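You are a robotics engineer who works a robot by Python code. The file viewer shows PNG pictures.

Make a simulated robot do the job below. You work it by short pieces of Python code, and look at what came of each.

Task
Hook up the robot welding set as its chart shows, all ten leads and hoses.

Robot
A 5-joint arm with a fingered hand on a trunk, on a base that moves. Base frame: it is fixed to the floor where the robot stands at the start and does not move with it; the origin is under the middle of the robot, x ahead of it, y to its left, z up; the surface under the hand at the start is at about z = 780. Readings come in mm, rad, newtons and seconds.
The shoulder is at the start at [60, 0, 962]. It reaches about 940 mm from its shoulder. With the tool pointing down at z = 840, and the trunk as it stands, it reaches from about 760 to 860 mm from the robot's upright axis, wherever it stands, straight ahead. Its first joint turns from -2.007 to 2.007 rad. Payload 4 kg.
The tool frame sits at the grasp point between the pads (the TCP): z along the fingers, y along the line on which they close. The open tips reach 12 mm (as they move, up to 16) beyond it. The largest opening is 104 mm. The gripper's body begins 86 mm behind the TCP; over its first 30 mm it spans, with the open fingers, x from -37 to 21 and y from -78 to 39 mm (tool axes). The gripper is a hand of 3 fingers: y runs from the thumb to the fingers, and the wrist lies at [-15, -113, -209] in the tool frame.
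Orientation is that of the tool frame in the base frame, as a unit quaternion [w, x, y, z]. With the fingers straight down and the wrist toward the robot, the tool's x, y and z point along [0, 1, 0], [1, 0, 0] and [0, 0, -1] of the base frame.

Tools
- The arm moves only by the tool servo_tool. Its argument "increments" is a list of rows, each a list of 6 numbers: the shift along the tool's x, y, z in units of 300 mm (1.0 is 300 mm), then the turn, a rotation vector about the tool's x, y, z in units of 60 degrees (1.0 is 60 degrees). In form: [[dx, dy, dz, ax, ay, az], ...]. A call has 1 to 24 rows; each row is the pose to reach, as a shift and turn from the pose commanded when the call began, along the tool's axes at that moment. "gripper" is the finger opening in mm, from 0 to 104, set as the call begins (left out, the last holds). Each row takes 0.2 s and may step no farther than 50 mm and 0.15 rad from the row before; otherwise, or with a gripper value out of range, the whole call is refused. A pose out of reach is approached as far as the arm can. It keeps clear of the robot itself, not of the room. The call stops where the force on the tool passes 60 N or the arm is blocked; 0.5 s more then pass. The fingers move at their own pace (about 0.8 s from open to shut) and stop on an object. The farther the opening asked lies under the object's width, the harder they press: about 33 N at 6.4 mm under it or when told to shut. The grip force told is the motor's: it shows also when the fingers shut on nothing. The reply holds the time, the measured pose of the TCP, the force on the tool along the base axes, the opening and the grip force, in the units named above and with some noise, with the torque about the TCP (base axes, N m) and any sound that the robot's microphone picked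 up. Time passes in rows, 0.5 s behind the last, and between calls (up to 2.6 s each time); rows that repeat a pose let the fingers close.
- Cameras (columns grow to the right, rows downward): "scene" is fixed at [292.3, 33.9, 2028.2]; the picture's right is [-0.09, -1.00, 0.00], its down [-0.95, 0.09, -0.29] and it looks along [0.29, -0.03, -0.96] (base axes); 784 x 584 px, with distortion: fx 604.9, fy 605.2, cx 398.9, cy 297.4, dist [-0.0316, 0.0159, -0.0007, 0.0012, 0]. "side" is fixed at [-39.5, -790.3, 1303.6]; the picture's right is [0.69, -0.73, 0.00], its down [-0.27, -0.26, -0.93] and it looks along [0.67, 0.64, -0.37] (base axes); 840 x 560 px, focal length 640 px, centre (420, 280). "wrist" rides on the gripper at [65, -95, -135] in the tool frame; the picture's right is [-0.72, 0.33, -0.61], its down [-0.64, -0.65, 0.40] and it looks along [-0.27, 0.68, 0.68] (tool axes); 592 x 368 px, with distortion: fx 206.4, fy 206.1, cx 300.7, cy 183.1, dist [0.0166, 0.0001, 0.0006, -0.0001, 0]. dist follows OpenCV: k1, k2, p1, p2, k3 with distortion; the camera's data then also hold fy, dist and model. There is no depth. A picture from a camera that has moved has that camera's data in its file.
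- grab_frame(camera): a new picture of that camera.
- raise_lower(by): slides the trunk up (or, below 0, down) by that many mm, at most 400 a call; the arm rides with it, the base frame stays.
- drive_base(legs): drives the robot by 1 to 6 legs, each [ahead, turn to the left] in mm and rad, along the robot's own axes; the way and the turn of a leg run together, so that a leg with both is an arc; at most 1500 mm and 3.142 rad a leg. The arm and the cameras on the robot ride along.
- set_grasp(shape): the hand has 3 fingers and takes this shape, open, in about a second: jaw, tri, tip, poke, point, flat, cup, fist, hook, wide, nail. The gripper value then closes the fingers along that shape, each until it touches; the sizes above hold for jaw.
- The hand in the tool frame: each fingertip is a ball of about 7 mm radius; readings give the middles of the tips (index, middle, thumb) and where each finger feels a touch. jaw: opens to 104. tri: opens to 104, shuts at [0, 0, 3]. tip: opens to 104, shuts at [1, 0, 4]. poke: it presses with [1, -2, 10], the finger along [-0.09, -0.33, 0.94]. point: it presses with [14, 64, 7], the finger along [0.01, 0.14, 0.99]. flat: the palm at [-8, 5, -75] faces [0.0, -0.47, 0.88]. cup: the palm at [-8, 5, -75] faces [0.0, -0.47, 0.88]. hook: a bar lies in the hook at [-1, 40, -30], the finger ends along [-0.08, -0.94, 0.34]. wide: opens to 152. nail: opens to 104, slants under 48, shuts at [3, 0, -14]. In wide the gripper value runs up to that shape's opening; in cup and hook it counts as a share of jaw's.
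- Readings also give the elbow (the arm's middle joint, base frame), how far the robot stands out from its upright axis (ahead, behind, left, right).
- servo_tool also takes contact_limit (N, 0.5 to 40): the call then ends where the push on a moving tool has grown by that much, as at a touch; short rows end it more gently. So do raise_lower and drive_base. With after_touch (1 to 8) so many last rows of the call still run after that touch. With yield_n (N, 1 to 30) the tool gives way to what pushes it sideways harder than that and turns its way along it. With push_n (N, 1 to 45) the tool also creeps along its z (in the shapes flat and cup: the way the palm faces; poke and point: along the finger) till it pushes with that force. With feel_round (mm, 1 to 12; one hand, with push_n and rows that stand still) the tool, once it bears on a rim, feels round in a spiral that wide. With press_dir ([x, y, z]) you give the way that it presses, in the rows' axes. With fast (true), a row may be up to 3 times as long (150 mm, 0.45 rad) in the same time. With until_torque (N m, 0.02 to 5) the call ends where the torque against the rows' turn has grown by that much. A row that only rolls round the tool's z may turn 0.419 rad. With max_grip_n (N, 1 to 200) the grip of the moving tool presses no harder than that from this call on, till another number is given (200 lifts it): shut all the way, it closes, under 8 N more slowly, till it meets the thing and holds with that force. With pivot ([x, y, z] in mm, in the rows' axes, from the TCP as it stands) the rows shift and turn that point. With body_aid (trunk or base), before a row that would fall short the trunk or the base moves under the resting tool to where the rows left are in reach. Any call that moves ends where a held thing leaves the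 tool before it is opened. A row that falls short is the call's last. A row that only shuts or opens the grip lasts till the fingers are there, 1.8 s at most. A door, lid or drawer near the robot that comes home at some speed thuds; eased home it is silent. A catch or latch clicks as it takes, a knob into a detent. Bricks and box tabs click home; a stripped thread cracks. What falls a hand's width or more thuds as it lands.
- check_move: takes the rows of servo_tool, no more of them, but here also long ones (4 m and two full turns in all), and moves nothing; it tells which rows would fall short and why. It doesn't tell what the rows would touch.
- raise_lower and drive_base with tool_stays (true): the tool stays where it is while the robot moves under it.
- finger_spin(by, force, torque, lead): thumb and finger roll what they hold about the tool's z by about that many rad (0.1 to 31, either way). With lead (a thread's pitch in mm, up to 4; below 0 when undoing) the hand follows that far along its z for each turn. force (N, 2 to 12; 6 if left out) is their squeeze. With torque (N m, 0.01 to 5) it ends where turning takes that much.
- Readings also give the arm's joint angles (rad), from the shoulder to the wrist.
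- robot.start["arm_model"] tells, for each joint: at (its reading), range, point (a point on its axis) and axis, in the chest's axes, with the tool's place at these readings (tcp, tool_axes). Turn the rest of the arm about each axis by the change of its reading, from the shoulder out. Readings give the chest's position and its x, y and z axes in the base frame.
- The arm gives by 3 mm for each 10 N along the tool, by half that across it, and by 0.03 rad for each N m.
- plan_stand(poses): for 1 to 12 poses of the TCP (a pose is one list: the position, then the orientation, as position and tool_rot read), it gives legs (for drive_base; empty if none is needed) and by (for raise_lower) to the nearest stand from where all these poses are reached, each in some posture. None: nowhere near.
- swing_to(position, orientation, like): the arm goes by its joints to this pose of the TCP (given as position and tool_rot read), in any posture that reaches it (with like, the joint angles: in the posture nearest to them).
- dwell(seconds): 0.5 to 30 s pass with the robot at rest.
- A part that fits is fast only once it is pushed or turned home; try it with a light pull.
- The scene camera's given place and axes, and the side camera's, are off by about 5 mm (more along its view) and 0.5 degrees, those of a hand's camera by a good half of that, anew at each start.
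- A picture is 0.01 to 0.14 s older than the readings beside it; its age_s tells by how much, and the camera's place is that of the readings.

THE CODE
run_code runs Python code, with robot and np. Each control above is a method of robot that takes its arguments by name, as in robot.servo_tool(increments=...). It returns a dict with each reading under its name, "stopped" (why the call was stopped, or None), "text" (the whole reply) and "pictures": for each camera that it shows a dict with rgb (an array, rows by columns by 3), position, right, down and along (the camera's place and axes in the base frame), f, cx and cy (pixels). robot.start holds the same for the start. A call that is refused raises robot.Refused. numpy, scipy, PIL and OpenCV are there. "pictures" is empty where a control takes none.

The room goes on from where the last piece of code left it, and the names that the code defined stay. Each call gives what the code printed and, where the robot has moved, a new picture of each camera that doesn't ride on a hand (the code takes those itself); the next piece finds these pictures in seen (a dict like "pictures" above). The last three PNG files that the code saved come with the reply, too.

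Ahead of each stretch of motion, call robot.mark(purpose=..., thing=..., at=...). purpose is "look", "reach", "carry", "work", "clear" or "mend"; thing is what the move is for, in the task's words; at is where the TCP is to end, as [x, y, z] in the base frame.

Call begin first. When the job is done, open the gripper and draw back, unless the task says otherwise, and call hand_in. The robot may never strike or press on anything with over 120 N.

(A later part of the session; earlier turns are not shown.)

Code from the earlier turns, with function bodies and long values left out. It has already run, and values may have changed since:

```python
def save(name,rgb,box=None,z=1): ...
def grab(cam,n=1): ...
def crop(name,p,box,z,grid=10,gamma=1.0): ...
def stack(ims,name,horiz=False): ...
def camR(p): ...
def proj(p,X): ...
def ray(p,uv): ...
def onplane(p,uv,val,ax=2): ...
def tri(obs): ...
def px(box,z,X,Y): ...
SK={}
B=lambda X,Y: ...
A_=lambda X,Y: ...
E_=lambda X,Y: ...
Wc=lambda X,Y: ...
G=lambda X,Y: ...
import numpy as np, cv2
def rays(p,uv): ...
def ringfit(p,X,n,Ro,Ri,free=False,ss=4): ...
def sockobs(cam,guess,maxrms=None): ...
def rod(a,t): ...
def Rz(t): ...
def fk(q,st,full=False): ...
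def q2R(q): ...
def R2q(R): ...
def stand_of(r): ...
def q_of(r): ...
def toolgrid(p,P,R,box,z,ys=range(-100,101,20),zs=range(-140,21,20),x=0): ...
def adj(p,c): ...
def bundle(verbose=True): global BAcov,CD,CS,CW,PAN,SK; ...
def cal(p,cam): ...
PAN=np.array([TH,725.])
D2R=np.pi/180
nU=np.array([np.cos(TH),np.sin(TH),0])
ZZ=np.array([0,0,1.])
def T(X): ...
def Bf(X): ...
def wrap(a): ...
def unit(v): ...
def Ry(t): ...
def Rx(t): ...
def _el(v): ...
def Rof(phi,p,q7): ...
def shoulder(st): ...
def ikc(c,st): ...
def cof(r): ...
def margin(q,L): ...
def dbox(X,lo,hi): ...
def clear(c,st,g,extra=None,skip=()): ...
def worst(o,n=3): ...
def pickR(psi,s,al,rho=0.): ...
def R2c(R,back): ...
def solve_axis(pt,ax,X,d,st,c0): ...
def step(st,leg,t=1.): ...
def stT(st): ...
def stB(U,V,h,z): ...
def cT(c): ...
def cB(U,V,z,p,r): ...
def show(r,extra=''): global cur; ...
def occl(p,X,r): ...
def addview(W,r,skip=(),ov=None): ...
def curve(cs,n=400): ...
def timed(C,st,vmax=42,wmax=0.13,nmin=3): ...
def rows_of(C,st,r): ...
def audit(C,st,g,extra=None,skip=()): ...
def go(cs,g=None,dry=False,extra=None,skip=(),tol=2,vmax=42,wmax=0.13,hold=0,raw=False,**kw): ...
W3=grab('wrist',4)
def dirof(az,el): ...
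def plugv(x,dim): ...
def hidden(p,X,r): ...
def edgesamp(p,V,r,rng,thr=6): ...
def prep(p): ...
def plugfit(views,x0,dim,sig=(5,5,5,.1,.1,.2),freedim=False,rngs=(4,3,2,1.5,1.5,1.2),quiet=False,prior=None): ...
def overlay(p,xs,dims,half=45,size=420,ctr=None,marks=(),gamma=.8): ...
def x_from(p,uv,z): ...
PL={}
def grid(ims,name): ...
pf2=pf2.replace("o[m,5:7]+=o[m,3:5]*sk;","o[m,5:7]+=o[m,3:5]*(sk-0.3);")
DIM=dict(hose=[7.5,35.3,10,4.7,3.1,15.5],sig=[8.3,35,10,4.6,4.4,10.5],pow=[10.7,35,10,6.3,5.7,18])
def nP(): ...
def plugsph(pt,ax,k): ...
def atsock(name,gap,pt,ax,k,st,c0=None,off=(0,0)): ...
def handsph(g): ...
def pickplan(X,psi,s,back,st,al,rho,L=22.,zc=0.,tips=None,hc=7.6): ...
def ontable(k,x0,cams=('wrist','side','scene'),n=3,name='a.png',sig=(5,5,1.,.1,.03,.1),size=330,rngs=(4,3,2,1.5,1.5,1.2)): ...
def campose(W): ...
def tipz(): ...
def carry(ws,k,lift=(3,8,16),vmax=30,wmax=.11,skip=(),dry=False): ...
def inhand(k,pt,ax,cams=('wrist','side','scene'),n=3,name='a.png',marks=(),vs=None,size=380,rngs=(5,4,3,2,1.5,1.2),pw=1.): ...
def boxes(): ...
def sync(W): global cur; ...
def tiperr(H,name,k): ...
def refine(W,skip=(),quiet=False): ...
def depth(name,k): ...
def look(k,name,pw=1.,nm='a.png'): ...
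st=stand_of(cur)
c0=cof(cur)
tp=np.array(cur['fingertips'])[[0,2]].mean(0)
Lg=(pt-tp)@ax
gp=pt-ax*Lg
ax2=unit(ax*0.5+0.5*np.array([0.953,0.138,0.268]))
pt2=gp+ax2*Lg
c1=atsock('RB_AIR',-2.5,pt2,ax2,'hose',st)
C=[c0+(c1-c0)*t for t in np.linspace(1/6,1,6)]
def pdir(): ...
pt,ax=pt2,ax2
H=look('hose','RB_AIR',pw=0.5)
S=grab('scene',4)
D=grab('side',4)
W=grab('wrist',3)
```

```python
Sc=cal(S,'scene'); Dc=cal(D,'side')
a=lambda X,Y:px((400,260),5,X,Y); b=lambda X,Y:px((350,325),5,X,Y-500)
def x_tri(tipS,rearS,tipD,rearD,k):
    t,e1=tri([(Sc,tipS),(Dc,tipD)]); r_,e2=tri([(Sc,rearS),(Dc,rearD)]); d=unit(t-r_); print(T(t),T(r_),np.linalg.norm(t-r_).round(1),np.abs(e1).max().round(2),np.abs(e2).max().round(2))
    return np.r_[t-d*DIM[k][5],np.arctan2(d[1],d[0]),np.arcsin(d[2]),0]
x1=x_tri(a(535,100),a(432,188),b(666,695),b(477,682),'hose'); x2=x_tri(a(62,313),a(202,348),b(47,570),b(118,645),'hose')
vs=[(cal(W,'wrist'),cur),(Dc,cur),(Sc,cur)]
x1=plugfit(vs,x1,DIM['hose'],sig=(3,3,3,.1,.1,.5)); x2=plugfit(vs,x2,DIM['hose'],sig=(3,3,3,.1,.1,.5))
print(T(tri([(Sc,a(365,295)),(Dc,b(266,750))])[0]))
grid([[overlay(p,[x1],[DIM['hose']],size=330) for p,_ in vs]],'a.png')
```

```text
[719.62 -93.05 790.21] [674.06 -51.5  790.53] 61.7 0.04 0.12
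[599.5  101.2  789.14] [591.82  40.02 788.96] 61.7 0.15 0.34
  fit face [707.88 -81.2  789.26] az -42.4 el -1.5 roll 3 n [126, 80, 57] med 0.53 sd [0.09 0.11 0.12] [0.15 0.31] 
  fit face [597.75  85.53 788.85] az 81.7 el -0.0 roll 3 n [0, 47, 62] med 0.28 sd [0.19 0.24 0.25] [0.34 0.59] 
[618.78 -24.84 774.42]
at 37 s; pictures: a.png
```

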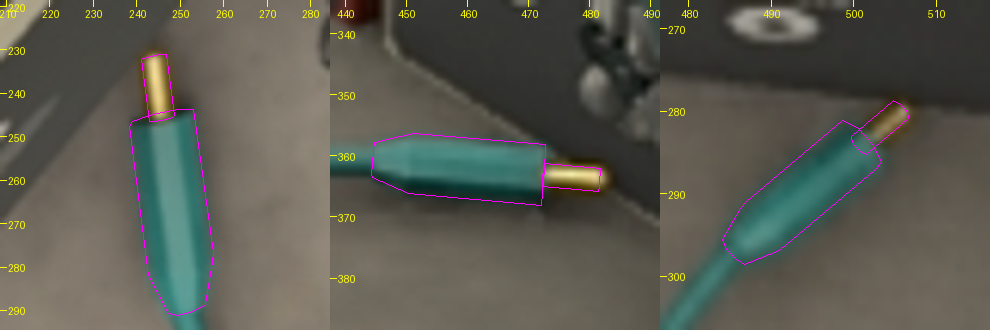

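```python
PL['teal1']=x1; PL['teal2']=x2; st=stand_of(cur); c0=cof(cur)
cg,e,pt,ax,hz=pickplan(x1[:3],x1[3],-1,False,st,28*D2R,0,L=24); print(cT(cg),np.degrees(e),worst(clear(cg,st,26)[0]))
robot.mark(purpose='mend',thing='teal hose, first plug',at=cg[:3].tolist())
ch=cg+np.r_[-nU*55+ZZ*60,0,0]
go([c0+np.r_[-nU*70+ZZ*20,0,0],ch])
show(robot.set_grasp(shape='nail')); print(cur['fingertips'])
go([cg+np.r_[-nU*18+ZZ*42,0,0]],g=28,vmax=10,hold=3); print(cur['fingertips'])
W=grab('wrist',3); D=grab('side',4); Pt,Rt=campose(W)
ms=[Pt+Rt@np.array(t) for t in cur['fingertips']]
grid([[overlay(p,[],[],half=60,size=650,ctr=Pt-Rt[:,2]*20,marks=ms,gamma=.6) for p in(cal(W,'wrist'),cal(D,'side'))]],'a.png')
```

```text
[689.18 -63.94 791.74  44.84 -41.46] -0.6385960901085251 [('tips', -0.3), ('RB', 5.2), ('table', 7.4)]
rows 23 clear [('RB', 24.5), ('chart', 41.8), ('tips', 51.2), ('table', 57.3)] margin 0.56
t 42.1 stop None c [632.66 -63.49 851.4   44.99 -41.56] st [ -21.9  -300.47   85.61 1062.5 ] F [ 0.09  0.53 -0.4 ] g 0.0 15.5 
    joints allow a turn about the tool's z of : [0.0, 0.0]
   err [-1.52  0.45 -0.34  0.15 -0.1 ]
t 43.0 stop None c [632.74 -63.37 851.8   44.86 -41.41] st [ -21.9  -300.47   85.61 1062.5 ] F [-0.1  -0.02 -0.6 ] g 93.5 0.1 
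[[-0.1, 54.3, 4.7], [-9.3, -4.4, -48.1], [0.6, -56.5, 2.4]]
rows 7 clear [('RB', 23.3), ('tips', 41.7), ('table', 49.4), ('WF', 62.0)] margin 0.73
t 45.2 stop None c [670.9  -64.4  834.7   45.05 -41.68] st [ -21.88 -300.56   85.61 1062.5 ] F [ 0.51  0.01 -0.4 ] g 28.1 0.0 
    mean force : [-0.01, 0.37, -0.15]
    joints allow a turn about the tool's z of : [0.0, 0.0]
   err [-0.28 -0.45  0.96  0.2  -0.22]
[[1.8, 21.1, -14.6], [-9.3, -4.4, -48.1], [1.6, -21.8, -14.8]]
at 45 s; pictures: scene, side, a.png
```

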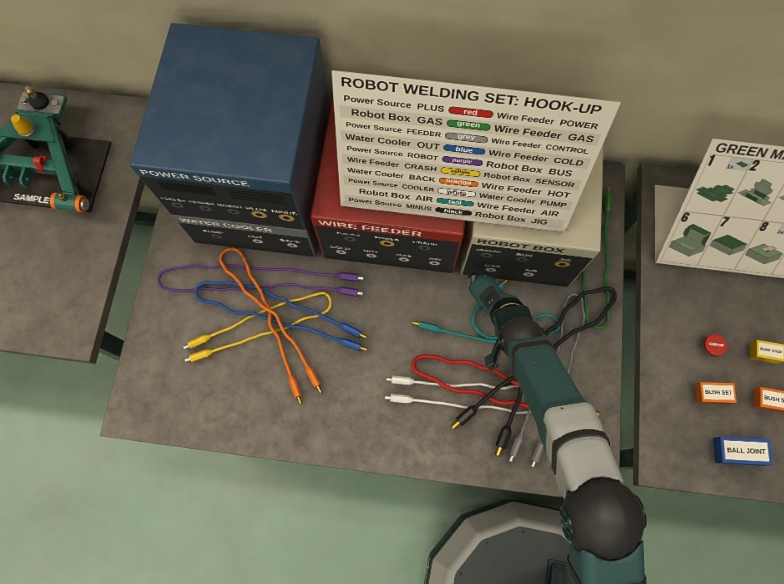

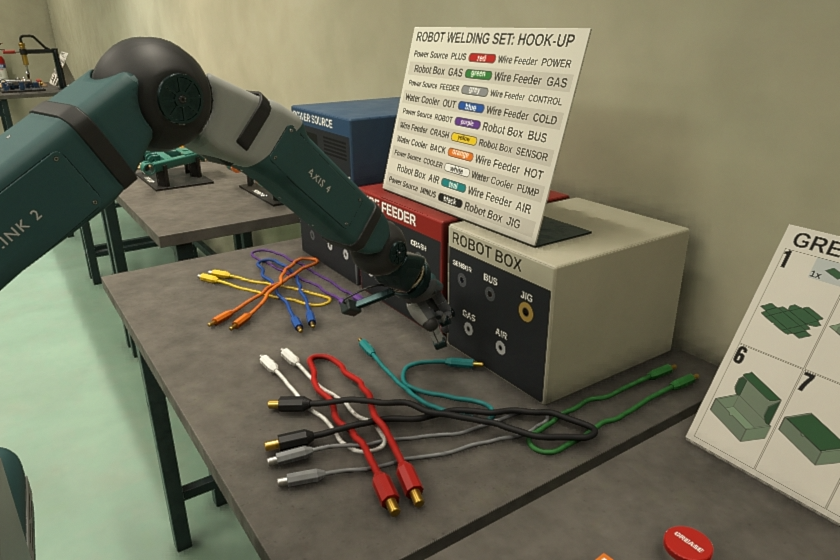

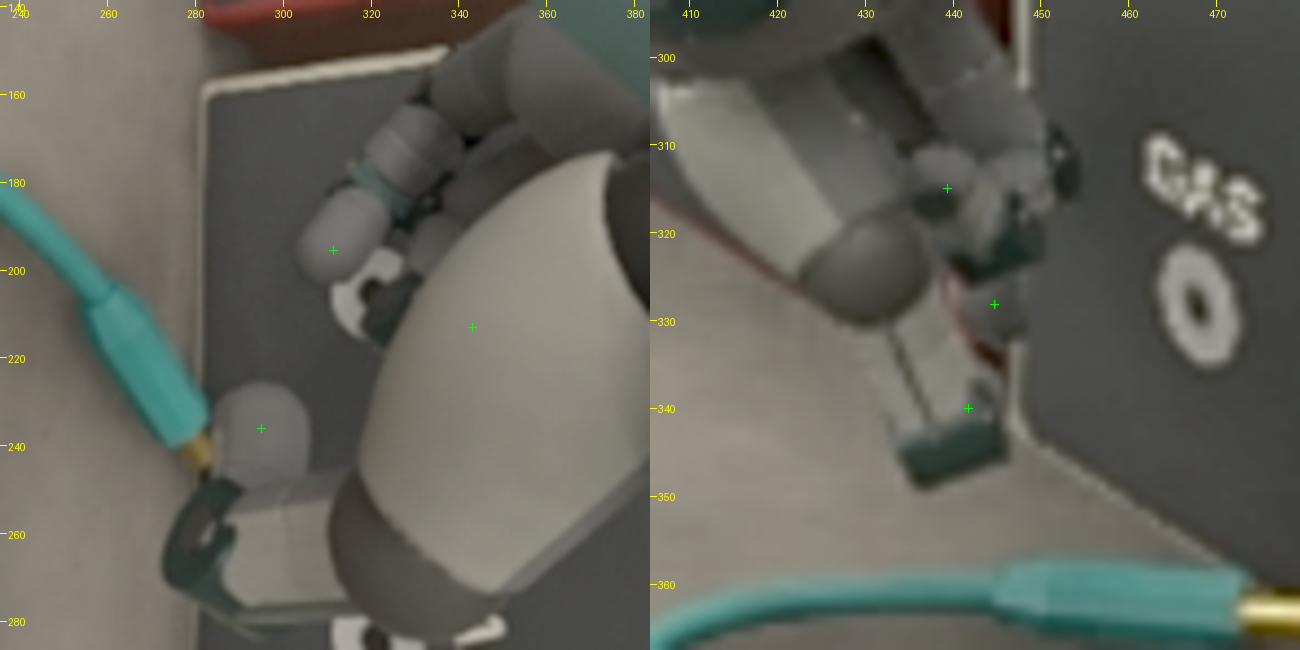

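```python
Wk=cal(W,'wrist')
def intool(uv,x):
    o,d=ray(Wk,uv); o=Rt.T@(o-Pt); d=Rt.T@d; return o+d*(x-o[0])/d[0]
for n,uv,x_ in(('iDIP',(322,183),4),('iPIP',(339,163),8),('iMCP',(368,145),12),('tIP',(286,263),1),('tMCP',(331,262),0),('tTip',(295,236),1.6),('mPIP',(350,177),-15)): print(n,intool(uv,x_))
for uv in((433,344),(436,349.5),(446,346),(447,342)):
    o,d=ray(cal(D,'side'),uv); o=Rt.T@(o-Pt); d=Rt.T@d; print(uv,o+d*(-48-o[1])/d[1])
```

```text
iDIP [  4.    27.06 -28.43]
iPIP [  8.    34.25 -49.79]
iMCP [ 12.    23.84 -81.85]
tIP [  1.   -43.15 -16.42]
tMCP [  0.   -48.78 -59.  ]
tTip [  1.6  -21.73 -14.81]
mPIP [-15.    47.39 -38.78]
(433, 344) [  8.17 -48.   -24.96]
(436, 349.5) [  8.34 -48.   -14.79]
(446, 346) [ -8.38 -48.   -13.88]
(447, 342) [-12.89 -48.   -19.28]
at 45 s; pictures: none, as the robot has not moved
```

```python
Dc=cal(D,'side')
for n,u1,u2 in(('mDIP',(324,210),(443,323)),('mPIP',(336,185),(451,312))):
    X,e=tri([(Wk,np.array(u1,float)),(Dc,np.array(u2,float))]); print(n,Rt.T@(X-Pt),e)
hn=r'''
def handsph(g):
    h=g/2; S=[]
    def seg(a,b,r,n): 
        for t in np.linspace(0,1,n): S.append(np.r_[np.array(a)*(1-t)+np.array(b)*t,r])
    k=g/104; mP=(-15,30,-35)
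    if cur['shape']=='nail' and g<48:
        S+= [[1.8,h+7,-14.6,7],[-8.8,-4.4,-48,7],[1.6,-h-7.5,-14.7,7]]
        iD=(4,h+17,-27); iP=(8,h*.7+27,-47); tI=(1,-h-29,-19); tM=(0,-h*.6-40,-57)
        seg((3,h+12,-21),iD,7.5,2); seg(iD,iP,8,3); seg(iP,(12,27,-80),9,4); seg((1.5,-h-15,-17),tI,8.5,3); seg(tI,tM,10,4); seg(tM,(0,-28,-88),14,3)
    else:
        S+= [[1.,h+7,4,7],[-7.8,-4.8,-45,7],[0,-h-7,3,7]]
        iP=(8,22+21*k,-34-4*k); tM=(0,-21-20*k,-50)
        seg((3,h+9,-6),iP,8,3); seg(iP,(12,29,-78),9,4); seg((0,-h-8,-8),tM,10,4); seg(tM,(0,-28,-88),14,3)
    seg((-10,4,-32),mP,8,3); seg(mP,(-20,29,-78),9,4)
    for x in(-17,2): seg((x,18,-90),(x,-50,-122),21,5)
    seg((-15,-68,-148),(-15,-90,-178),38,3); S.append([-15,-113,-209,45]); S.append([66.5,-99.5,-139.5,12]); S.append([70.5,-109.5,-149.5,13]); seg((58,-104,-150),(20,-100,-175),7,4)
    return np.array(S,float)
'''
exec(hn); TIPS=[[1.8,14.5,-14.6],[1.6,-15,-14.8]]; ZT=780.4
for al in(20,24,28):
  for L in(22,26):
    cg,e,pt,ax,hz=pickplan(x1[:3]-ZZ*1.3,x1[3],-1,False,st,al*D2R,0,L=L,hc=8.5); print(al,L,cT(cg),np.degrees(e).round(1),worst(clear(cg,st,26)[0]))
```

```text
mDIP [ -5.46   3.12 -30.35] [array([ 0.41, -0.11]), array([-0.03,  0.21])]
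mPIP [-13.23  43.14 -26.25] [array([ 1.63, -0.58]), array([-0.03,  0.98])]
20 22 [695.94 -71.41 775.8   48.63 -31.16] -9.4 [('RB', -8.3), ('tips', 1.5), ('table', 2.4)]
20 26 [693.01 -68.69 775.8   48.63 -31.16] -9.1 [('RB', -5.3), ('tips', 1.5), ('table', 2.4)]
24 22 [696.91 -71.75 776.29  46.85 -36.49] -5.2 [('RB', -6.2), ('tips', 1.5), ('table', 2.3)]
24 26 [693.98 -69.03 776.29  46.85 -36.49] -4.9 [('RB', -3.2), ('tips', 1.5), ('table', 2.3)]
28 22 [697.88 -72.   776.85  44.84 -41.46] -1.4 [('RB', -3.9), ('tips', 1.5), ('table', 2.3)]
28 26 [694.95 -69.27 776.85  44.84 -41.46] -1.2 [('RB', -0.8), ('tips', 1.5), ('table', 2.3)]
at 45 s; pictures: none, as the robot has not moved
```

```python
hn=hn.replace("mP=(-15,30,-35)","mP=(-14,37,-31)").replace("seg((-10,4,-32),mP,8,3)","seg((-7,4,-31),mP,8,3)"); exec(hn)
def who(c,st,g,box='RB'):
    q,R,L=ikc(c,st); S=handsph(g); X=T(c[:3]+S[:,:3]@R.T); d=dbox(X,*boxes()[box])-S[:,3]; i=np.argsort(d)[:3]; return [(S[j,:3].round().tolist(),round(d[j],1)) for j in i]
for al in(30,35,40,45):
  for L in(24,28):
    cg,e,pt,ax,hz=pickplan(x1[:3]-ZZ*1.3,x1[3],-1,False,st,al*D2R,0,L=L,hc=8.5); print(al,L,cT(cg),np.degrees(e).round(1),who(cg,st,26))
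```

```text
30 24 [696.9  -70.72 777.16  43.76 -43.81] 0.5 [([-14.0, 37.0, -31.0], np.float64(-6.6)), ([-14.0, 37.0, -31.0], np.float64(-5.6)), ([-16.0, 34.0, -47.0], np.float64(-0.3))]
30 28 [693.97 -67.99 777.16  43.76 -43.81] 0.7 [([-14.0, 37.0, -31.0], np.float64(-3.6)), ([-14.0, 37.0, -31.0], np.float64(-2.6)), ([-16.0, 34.0, -47.0], np.float64(2.7))]
35 24 [698.06 -70.86 777.97  40.86 -49.32] 4.4 [([-14.0, 37.0, -31.0], np.float64(-3.4)), ([-14.0, 37.0, -31.0], np.float64(-2.4)), ([-16.0, 34.0, -47.0], np.float64(4.0))]
35 28 [695.14 -68.13 777.97  40.86 -49.32] 4.7 [([-14.0, 37.0, -31.0], np.float64(-0.3)), ([-14.0, 37.0, -31.0], np.float64(0.7)), ([-16.0, 34.0, -47.0], np.float64(7.1))]
40 24 [699.16 -70.91 778.87  37.72 -54.35] 7.8 [([-14.0, 37.0, -31.0], np.float64(-0.1)), ([-14.0, 37.0, -31.0], np.float64(0.9)), ([-16.0, 34.0, -47.0], np.float64(8.4))]
40 28 [696.23 -68.17 778.87  37.72 -54.35] 8.1 [([-14.0, 37.0, -31.0], np.float64(3.0)), ([-14.0, 37.0, -31.0], np.float64(4.0)), ([-16.0, 34.0, -47.0], np.float64(11.5))]
45 24 [700.16 -70.9  779.85  34.38 -58.96] 10.7 [([-14.0, 37.0, -31.0], np.float64(3.1)), ([-14.0, 37.0, -31.0], np.float64(4.1)), ([-16.0, 34.0, -47.0], np.float64(12.7))]
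45 28 [697.24 -68.15 779.85  34.38 -58.96] 10.9 [([-14.0, 37.0, -31.0], np.float64(6.2)), ([-14.0, 37.0, -31.0], np.float64(7.2)), ([-16.0, 34.0, -47.0], np.float64(15.8))]
at 45 s; pictures: none, as the robot has not moved
```

```python
cg,e,pt,ax,hz=pickplan(x1[:3]-ZZ*1.3,x1[3],-1,False,st,37*D2R,0,L=26,hc=8.8); cg[:3]-=nU*1.5; print(cT(cg),np.degrees(e))
go([cg+np.r_[-nU*3+ZZ*30,0,0],cg+np.r_[ZZ*5,0,0]],vmax=14,tol=0)
def ddir(): return (q2R(cur['tool_rot']).T@-ZZ).tolist()
show(robot.servo_tool(increments=[[0]*6]*5,push_n=3,press_dir=ddir())); print(cur['fingertips'],tipz())
vs=[(cal(grab(c,3),c),cur) for c in('wrist','side')]
Pt,Rt=campose(vs[0][0]); ms=[np.array(cur['position'])+q2R(cur['tool_rot'])@np.array(t) for t in cur['fingertips']]
grid([[overlay(p,[x1],[DIM['hose']],half=45,size=500,marks=ms,gamma=.6) for p,_ in vs]],'a.png')
```

```text
[695.55 -69.52 778.62  39.63 -51.39] 5.94786609649803
rows 7 clear [('RB', 1.0), ('tips', 6.8), ('table', 7.4), ('WF', 47.2)] margin 0.72
t 46.9 stop None c [695.78 -70.21 782.6   39.19 -51.07] st [ -21.88 -300.56   85.61 1062.5 ] F [-0.19 -0.55  0.6 ] g 28.1 0.0 
    joints allow a turn about the tool's z of : [0.0, 0.0]
   err [ 0.23 -0.69 -1.02 -0.44  0.32]
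t 48.2 stop None c [696.29 -70.21 778.5   39.19 -51.08] st [ -22.18 -300.63   85.61 1062.6 ] F [0.08 0.12 3.4 ] g 28.3 0.1 
    mean force : [-0.12, 0.04, 0.56]
    touch : [[5.7, 17.5, -6.6], None, [5.8, -17.1, -7.7]]
    joints allow a turn about the tool's z of : [0.0, 0.0]
[[1.8, 21.1, -14.6], [-9.3, -4.4, -48.1], [1.6, -21.8, -14.8]] [8.87 8.75]
at 48 s; pictures: scene, side, a.png
```

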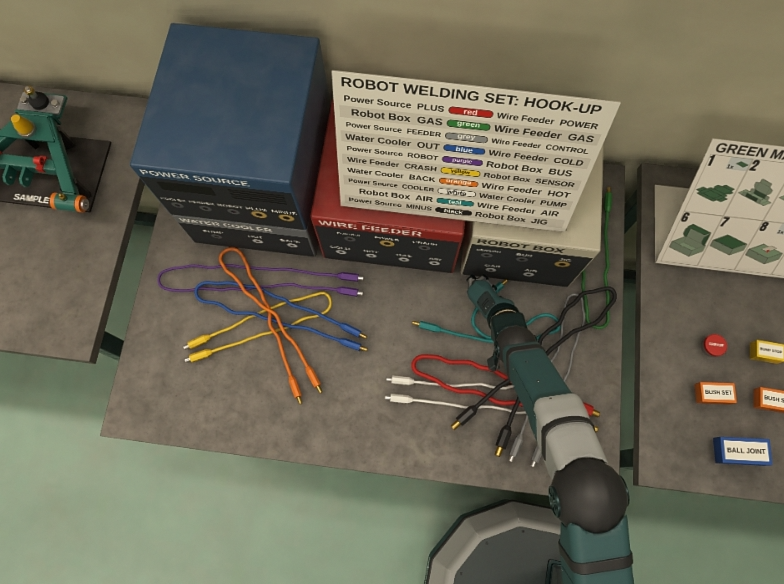

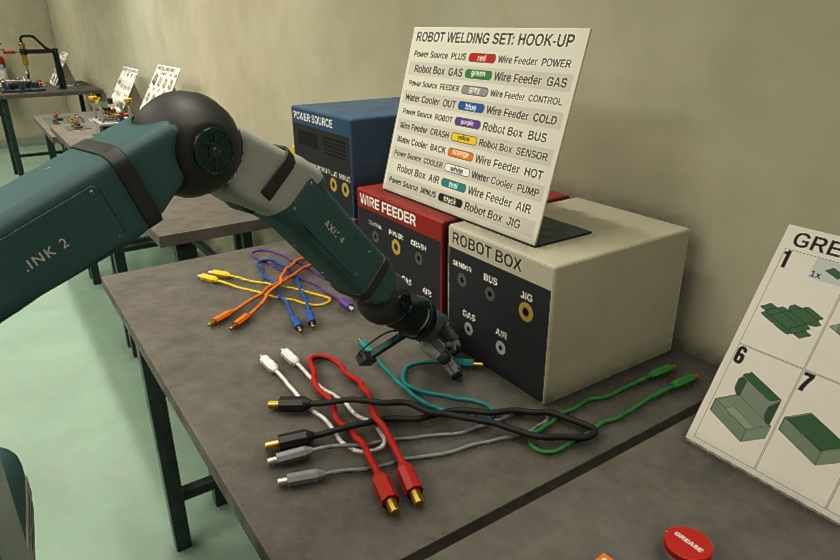

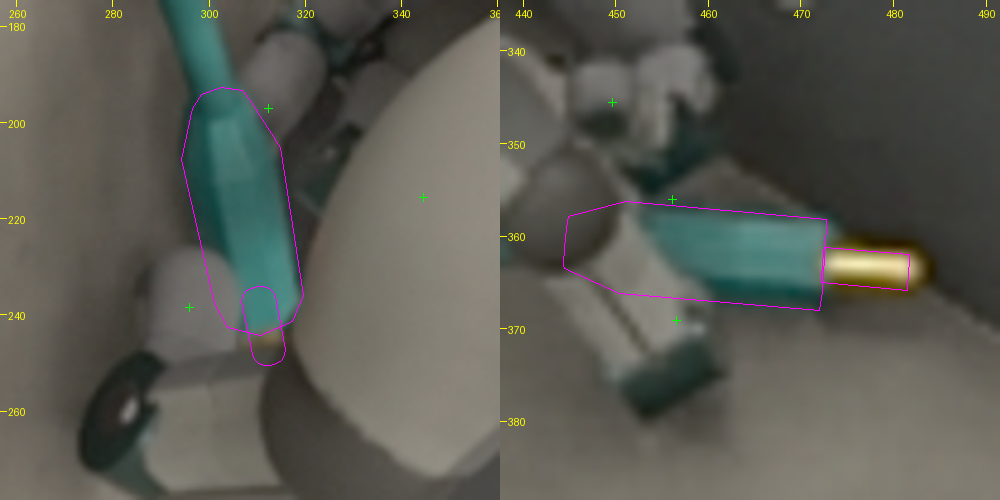

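```python
robot.mark(purpose='carry',thing='teal hose to Robot Box AIR',at=(SK['RB_AIR']-nU*15).tolist())
show(robot.servo_tool(increments=[[0]*6],gripper=0,max_grip_n=10,push_n=3,press_dir=ddir())); print(cur['fingertips'],tipz())
c0=cof(cur); go([c0+np.r_[ZZ*l-nU*l*.35,0,0] for l in(3,9,17,25,30)],raw=True,tol=-3); print(cur['fingertips'])
H=inhand('hose',pt,ax,pw=0.5)
```

```text
t 48.9 stop None c [696.32 -69.89 778.6   39.04 -51.07] st [ -22.08 -300.61   85.61 1062.5 ] F [0.66 0.24 2.8 ] g 19.0 0.0 
    touch : [[5.4, 9.8, -8.1], None, [7.7, -11.9, -8.8]]
    joints allow a turn about the tool's z of : [0.0, 0.0]
[[2.9, 14.6, -14.3], [-7.8, -4.1, -47.2], [2.3, -17.0, -14.2]] [8.04 7.94]
rows 5 clear [('RB', 1.4), ('tips', 4.8), ('table', 5.1), ('WF', 51.1)] margin 0.72
t 50.5 stop None c [687.02 -68.   806.8   39.11 -51.59] st [ -21.98 -300.59   85.61 1062.5 ] F [ 0.41 -0.94 -0.4 ] g 11.1 4.1 
    touch : [[4.6, 6.4, -13.6], None, [2.2, -7.7, -16.6]]
    joints allow a turn about the tool's z of : [0.0, 0.0]
   err [ 1.2   1.89 -1.8   0.07 -0.52]
[[2.2, 11.3, -13.6], [-8.0, -3.0, -54.8], [1.5, -14.1, -14.7]]
  fit face [698.31 -81.36 820.15] az -39.3 el 4.8 roll 11 n [51, 56, 33] med 0.59 sd [0.21 0.17 0.17] [0.58 0.41] 
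  in hand [-21.67  -2.38  -0.14] [-0.841, -0.054, 0.538] was [-18.21  -1.6    2.03] [-0.798, -0.052, 0.601] prior [ 1.12 -1.   -0.6 ]
at 50 s; pictures: scene, side, a.png
```

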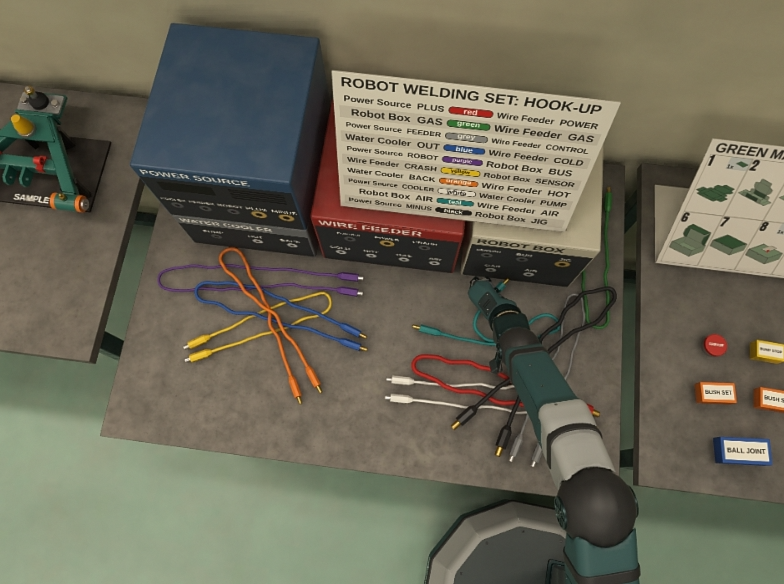

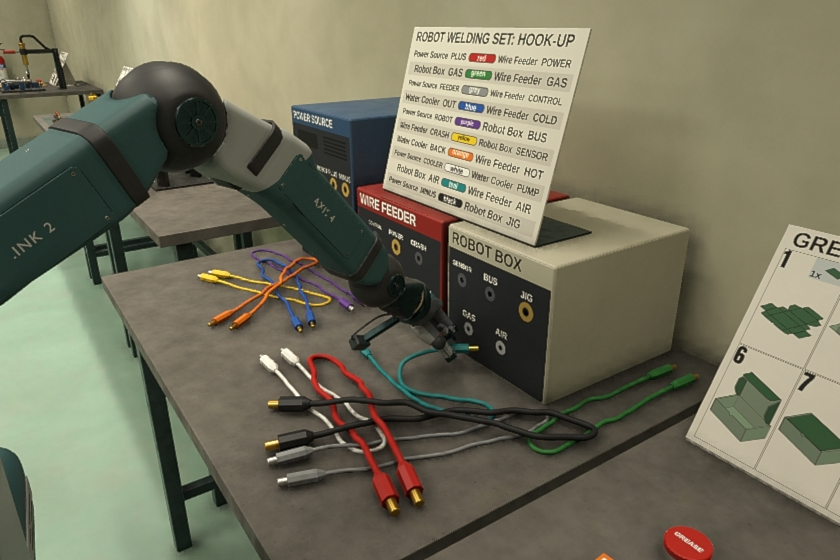

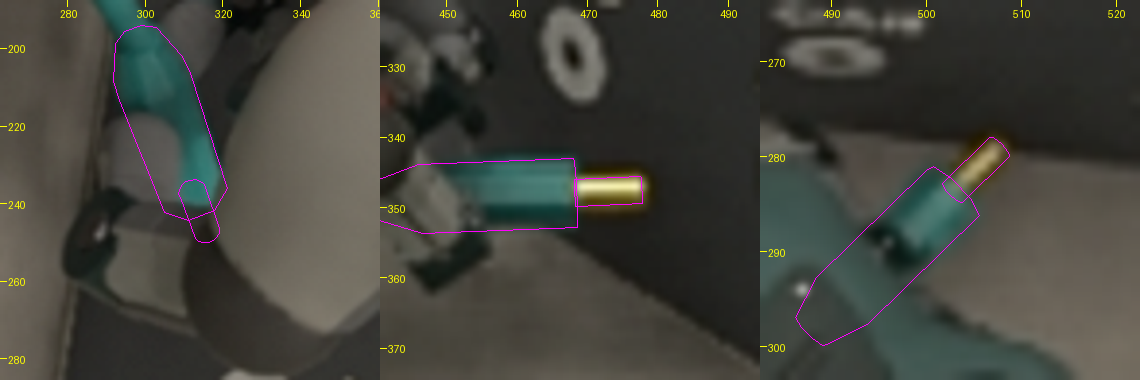

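```python
pt,ax=H[0],H[1]; sync(H[3][0][0]); st=stand_of(cur); c0=cof(cur)
ci=atsock('RB_AIR',-15.5,pt,ax,'hose',st); print(cT(ci),ikc(ci,st)[2],worst(clear(ci,st,12)[0]))
cp=atsock('RB_AIR',7,pt,ax,'hose',st)
go([0.5*(c0+cp)+np.r_[-nU*15+ZZ*10,0,0],cp],extra=plugsph(pt,ax,'hose'),vmax=15,wmax=.1,g=0,max_grip_n=15); print(cur['fingertips'])
hl=r'''
def inhand(k,pt,ax,cams=('wrist','side','scene'),n=3,name='a.png',marks=(),vs=None,size=380,rngs=(5,4,3,2,1.5,1.2),pw=1.):
    if vs is None: vs=[(grab(c,n),c) for c in cams]
    P,R=campose(vs[0][0]); d=R@ax; X=P+R@pt
    u=unit(np.cross(ZZ,d)); w=np.cross(d,u); y=R[:,1]
    x0=np.r_[X,np.arctan2(d[1],d[0]),np.arcsin(d[2]),np.arctan2(y@w,y@u)]
    tp=np.array(cur['fingertips'])[[0,2]]; mid=tp.mean(0); ly=unit(tp[0]-tp[1])
    def prior(x):
        p_=R.T@(x[:3]-P); a_=R.T@dirof(x[3],x[4]); q=p_+a_*((mid-p_)@a_)-mid; nz=unit(np.cross(a_,ly))*np.sign(a_[0])
        return np.r_[2*pw*(q@ly)/0.6,2*pw*(q@nz)/1.5,2*(a_@ly)/0.09,(p_-pt)@ax/3,(a_-ax)/0.2,(x[5]-x0[5])/.3]
    V=[(cal(p,c),cur) for p,c in vs]
    x=plugfit(V,x0,DIM[k],prior=prior,rngs=rngs)
    pt2=R.T@(x[:3]-P); ax2=R.T@dirof(x[3],x[4]); print('  in hand',pt2,np.round(ax2,3).tolist(),'offset y,out',prior(x)[:2]/2/pw*[.6,1.5],'L %.1f'%((pt2-mid)@ax2))
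    if name: grid([[overlay(p,[x],[DIM[k]],size=size,ctr=x[:3],marks=marks,gamma=.65) for p,_ in V]],name)
    return pt2,ax2,x,vs
'''
exec(hl)
H=look('hose','RB_AIR',pw=0.7)
```

```text
[ 702.9  -136.8   825.81   66.08 -101.13] 638.9634674216281 [('RB', 16.3), ('tips', 39.7), ('table', 40.0)]
rows 12 clear [('RB', 7.3), ('table', 30.6), ('tips', 31.2), ('WF', 58.0)] margin 0.66
t 53.3 stop None c [ 679.75 -136.65  825.2    66.37 -100.42] st [ -21.81 -300.45   85.61 1062.5 ] F [-0.43 -0.4  -0.5 ] g 9.8 9.9 
    touch : [[4.3, 6.7, -13.0], None, [1.5, -7.9, -12.4]]
    joints allow a turn about the tool's z of : [0.524, 0.0]
   err [-0.65  0.03 -0.59  0.33  0.32]
[[2.4, 12.7, -13.2], [-7.8, -2.5, -58.2], [2.6, -14.5, -15.0]]
  no rings
  fit face [ 698.04 -134.18  833.87] az -8.1 el -2.3 roll -26 n [52, 53, 1] med 0.42 sd [0.24 0.24 0.28] [0.47 0.52] 
  in hand [-19.34  -4.49   2.31] [-0.773, -0.133, 0.62] offset y,out [ 0.05 -0.86] L 27.5
  tip-socket [-7.81 -5.65 -2.73] ang [-7.85 -2.28]
at 53 s; pictures: scene, side, a.png
```

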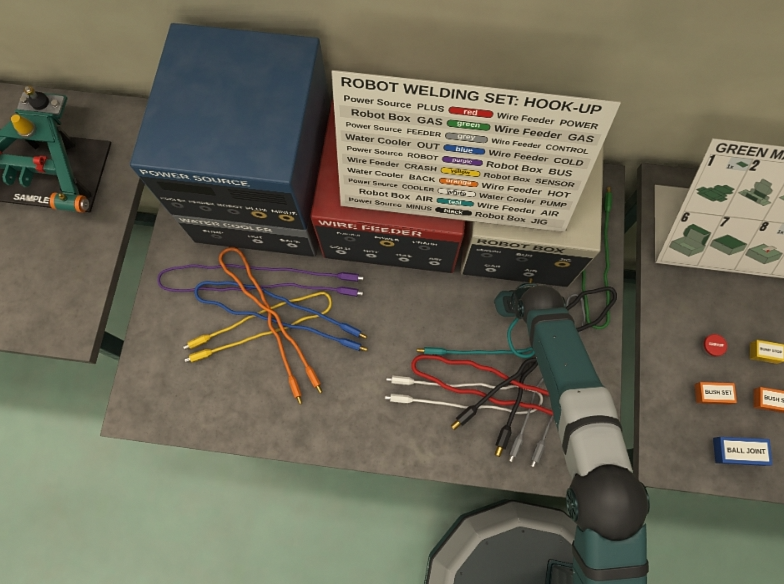

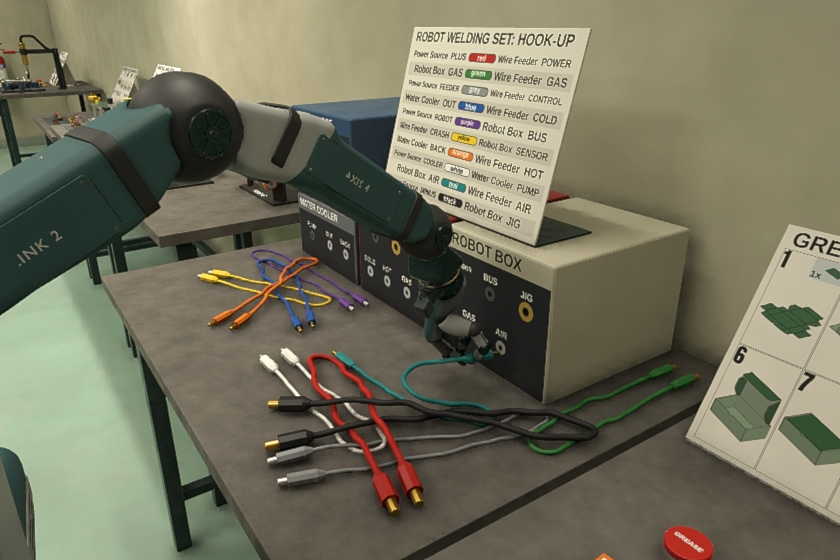

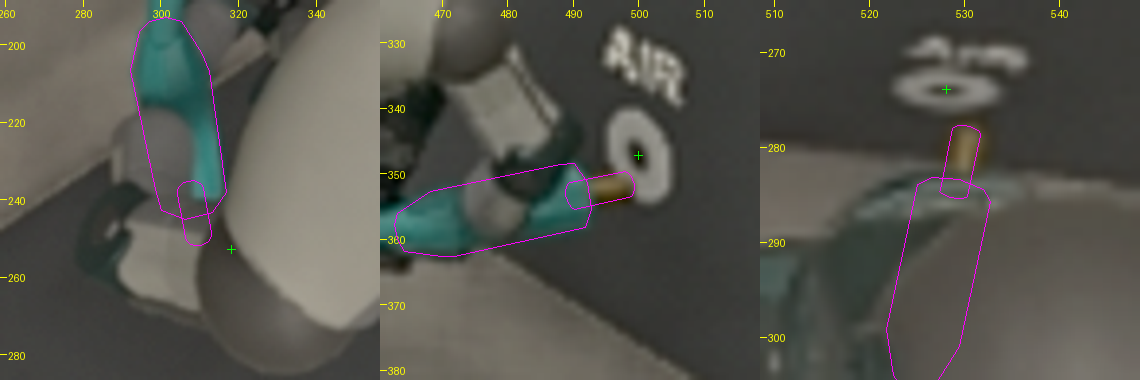

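```python
pf2=pf2.replace("np.full(12,52),np.full(12,60)","np.full(12,42),np.full(12,55)").replace("rad=S[:,3]+1.5","rad=np.minimum(S[:,3]+1,41)"); exec(pf2)
DIM=dict(hose=[7.5,35.3,10,4.7,3.1,15.5],sig=[8.3,35,10,4.6,4.4,10.5],pow=[10.7,35,10,6.3,5.7,18])
H=inhand('hose',H[0],H[1],vs=H[3],pw=.7,name=None); tiperr(H,'RB_AIR','hose')
pt,ax=H[0],H[1]; sync(H[3][0][0]); st=stand_of(cur)
cp=atsock('RB_AIR',3,pt,ax,'hose',st)
go([cp],vmax=6,wmax=.06); print(cur['fingertips'])
H=look('hose','RB_AIR',pw=0.7)
```

```text
fit face [ 697.91 -134.31  833.99] az -8.3 el -2.2 roll -26 n [54, 53, 8] med 0.46 sd [0.22 0.18 0.23] [0.37 0.46] 
  in hand [-19.22  -4.66   2.22] [-0.772, -0.138, 0.62] offset y,out [-0.02 -0.88] L 27.4
  tip-socket [-7.95 -5.85 -2.59] ang [-8.08 -2.18]
rows 5 clear [('RB', 33.6), ('table', 38.5), ('tips', 39.9), ('chart', 97.9)] margin 0.66
t 54.6 stop None c [ 684.86 -134.73  826.4    64.94 -109.08] st [ -21.81 -300.45   85.61 1062.5 ] F [-0.05  0.71 -0.6 ] g 9.8 14.8 
    touch : [[1.8, 7.5, -10.8], None, [0.5, -8.3, -12.0]]
    joints allow a turn about the tool's z of : [0.0, 0.0]
   err [-0.96  0.92 -0.3  -0.13 -0.01]
[[2.3, 10.9, -14.2], [-7.2, -3.0, -59.0], [2.6, -14.5, -15.0]]
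  rings ['RB_BUS'] shift [-0.21  0.21 -0.37] [ 0.03 -0.01 -0.01] res 0.02
  fit face [ 702.43 -130.53  836.47] az -0.5 el 0.1 roll -28 n [51, 42, 15] med 0.39 sd [0.21 0.14 0.24] [0.29 0.54] 
  in hand [-19.16  -5.51   1.58] [-0.77, -0.14, 0.623] offset y,out [ 0.09 -1.02] L 27.2
  tip-socket [-3.27  0.06  0.51] ang [-0.24  0.08]
at 55 s; pictures: scene, side, a.png
```

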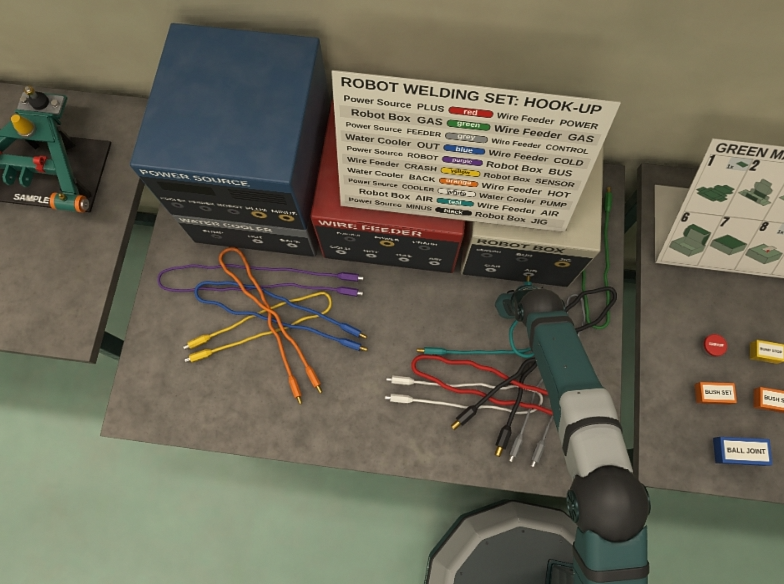

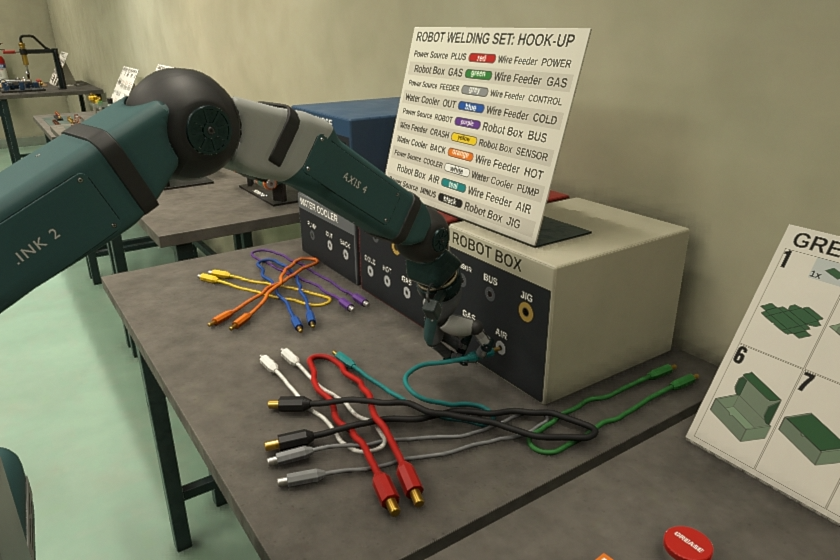

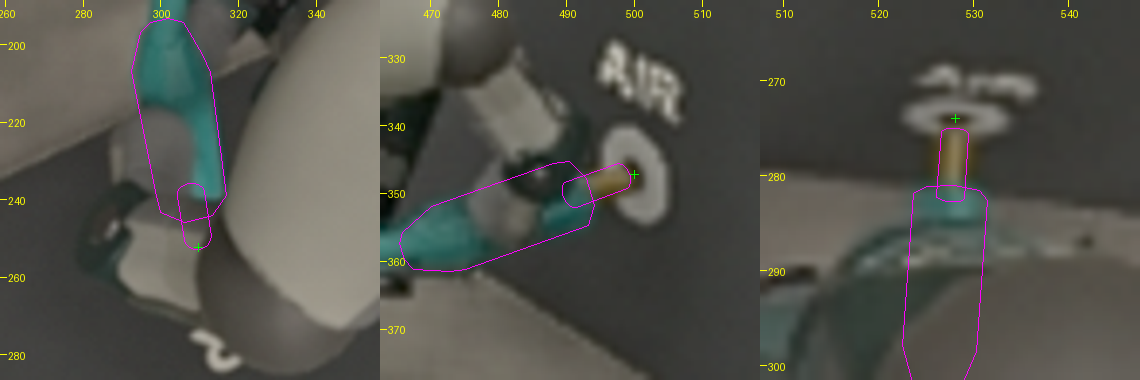

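```python
pt,ax=H[0],H[1]; sync(H[3][0][0]); st=stand_of(cur)
robot.mark(purpose='work',thing='teal plug into Robot Box AIR',at=atsock('RB_AIR',-15.5,pt,ax,'hose',st)[:3].tolist())
show(robot.servo_tool(increments=[[0]*6]*8,push_n=4,press_dir=pdir())); print(depth('RB_AIR','hose'),cur['fingertips'])
H=look('hose','RB_AIR',pw=0.7)
```

```text
t 56.5 stop None c [ 692.67 -135.41  828.     64.99 -109.1 ] st [ -22.1  -300.51   85.61 1062.5 ] F [-1.61 -0.14  0.4 ] g 10.4 15.3 
    mean force : [-0.21, 0.55, -0.1]
    touch : [[1.6, 6.8, -12.2], None, [1.1, -9.4, -10.3]]
    joints allow a turn about the tool's z of : [0.0, 0.0]
[ 3.51 -0.2   2.28] [[2.3, 10.9, -14.2], [-7.2, -3.0, -59.0], [2.6, -14.5, -15.0]]
  rings ['RB_BUS'] shift [-0.23  0.11 -0.7 ] [ 0.03 -0.02 -0.  ] res 0.03
  fit face [ 708.13 -130.43  836.69] az 0.6 el -2.1 roll -27 n [56, 42, 13] med 0.55 sd [0.23 0.2  0.32] [0.38 0.58] 
  in hand [-18.37  -4.97   0.9 ] [-0.765, -0.099, 0.637] offset y,out [-0.62 -1.4 ] L 26.1
  tip-socket [2.42 0.47 0.14] ang [ 0.79 -2.11]
at 56 s; pictures: scene, side, a.png
```

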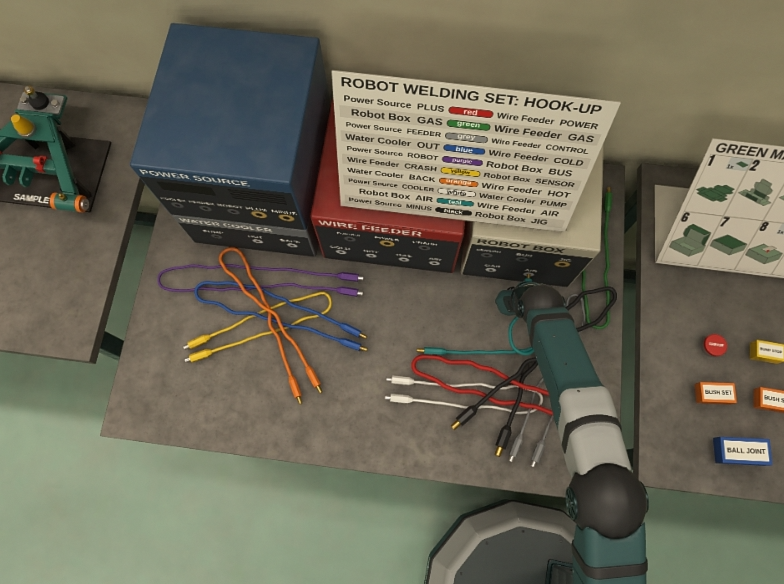

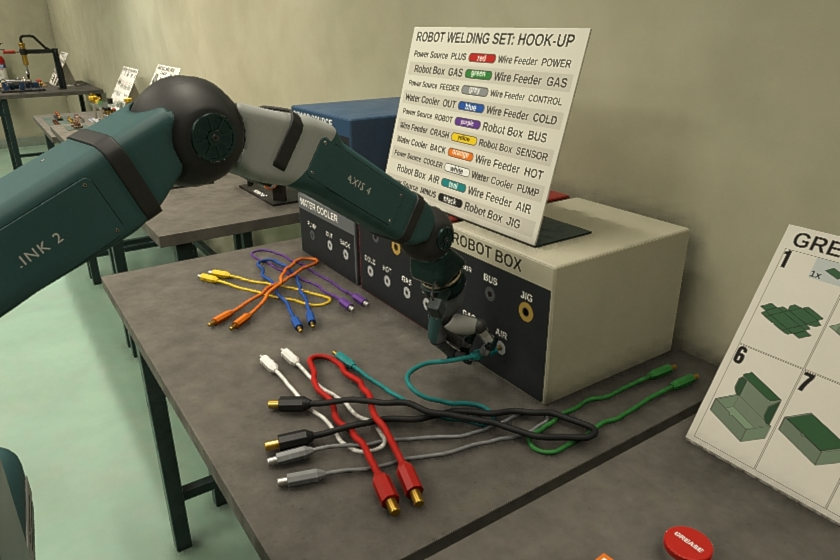

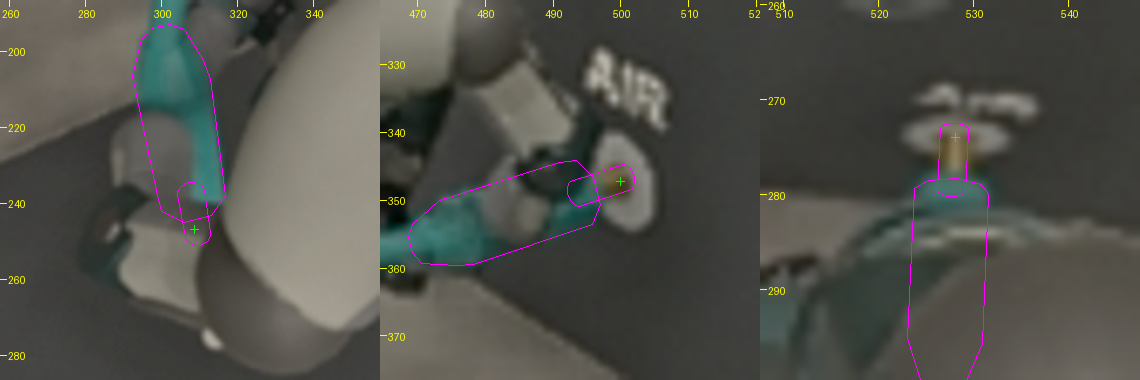

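```python
def trow(dv): return np.r_[q2R(cur['tool_rot']).T@dv/300,0,0,0].tolist()
show(robot.servo_tool(increments=[trow(-ZZ*0.8)]*10,push_n=6,press_dir=pdir())); print(depth('RB_AIR','hose'),cur['fingertips'])
pt,ax=H[0],H[1]
H=look('hose','RB_AIR',pw=0.7)
```

```text
t 58.7 stop None c [ 697.02 -135.19  827.4    64.86 -109.1 ] st [ -22.2  -300.53   85.61 1062.5 ] F [-2.98 -1.36  0.1 ] g 10.3 15.2 
    mean force : [-3.51, 0.95, 0.23]
    touch : [[2.3, 7.2, -12.0], None, [0.1, -9.5, -10.7]]
    joints allow a turn about the tool's z of : [0.0, 0.0]
[ 7.85 -0.02  1.75] [[2.3, 10.9, -14.2], [-7.2, -3.0, -59.0], [2.6, -14.5, -15.0]]
  no rings
  fit face [ 715.41 -127.41  834.95] az 0.1 el -0.1 roll -29 n [52, 41, 13] med 0.42 sd [0.27 0.22 0.36] [0.42 0.6 ] 
  in hand [-19.62  -4.43   2.  ] [-0.774, -0.128, 0.62] offset y,out [ 0.9  -0.87] L 27.7
  tip-socket [ 9.69  3.4  -1.07] ang [ 0.36 -0.13]
at 59 s; pictures: scene, side, a.png
```

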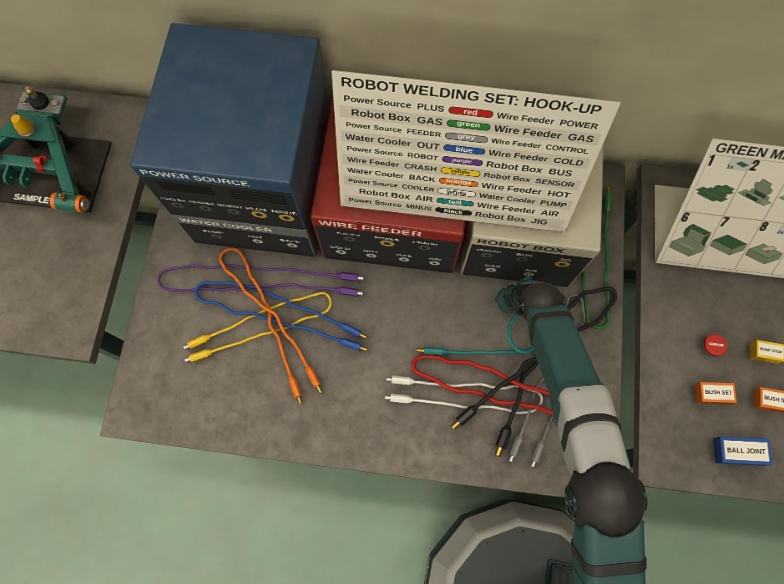

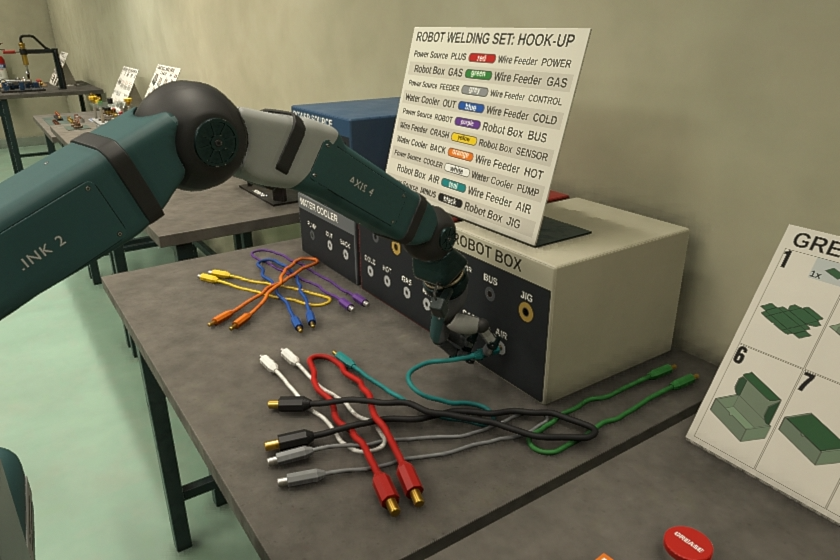

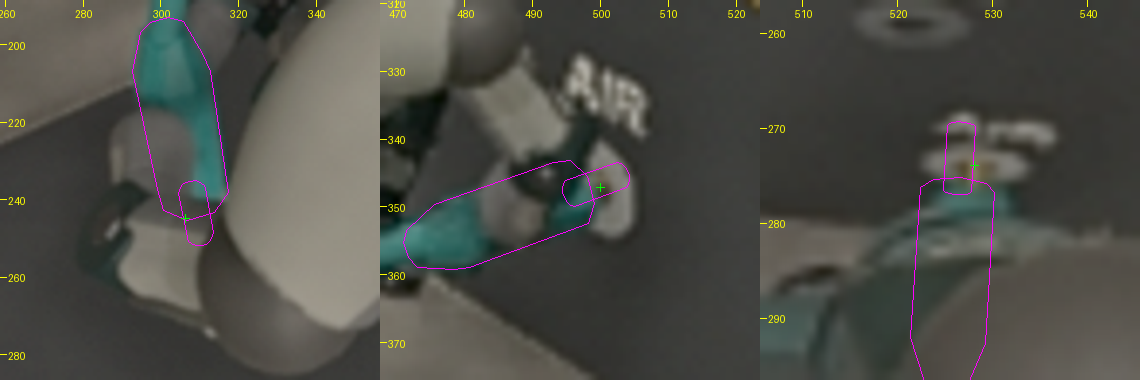

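```python
show(robot.servo_tool(increments=[[0]*6]*14,push_n=9,press_dir=pdir())); print(depth('RB_AIR','hose'),cur['fingertips'])
def seatview(name,k,nm='a.png',size=380):
    x=np.r_[SK[name],PAN[0],0,0]
    grid([[overlay(cal(grab(c,3),c),[x],[DIM[k]],size=size,gamma=.65) for c in('wrist','side','scene')]],nm)
seatview('RB_AIR','hose')
```

```text
t 61.8 stop None c [ 700.08 -135.15  827.1    64.95 -109.06] st [ -22.47 -300.69   85.61 1062.5 ] F [-8.2   0.08 -0.5 ] g 10.0 15.2 
    mean force : [-6.81, 1.19, 0.3]
    touch : [[2.2, 7.0, -12.6], None, [-0.3, -8.8, -12.3]]
    joints allow a turn about the tool's z of : [0.0, 0.0]
[9.81 0.67 0.58] [[2.3, 10.9, -14.2], [-7.2, -3.0, -59.0], [2.6, -14.5, -15.0]]
at 62 s; pictures: scene, side, a.png
```

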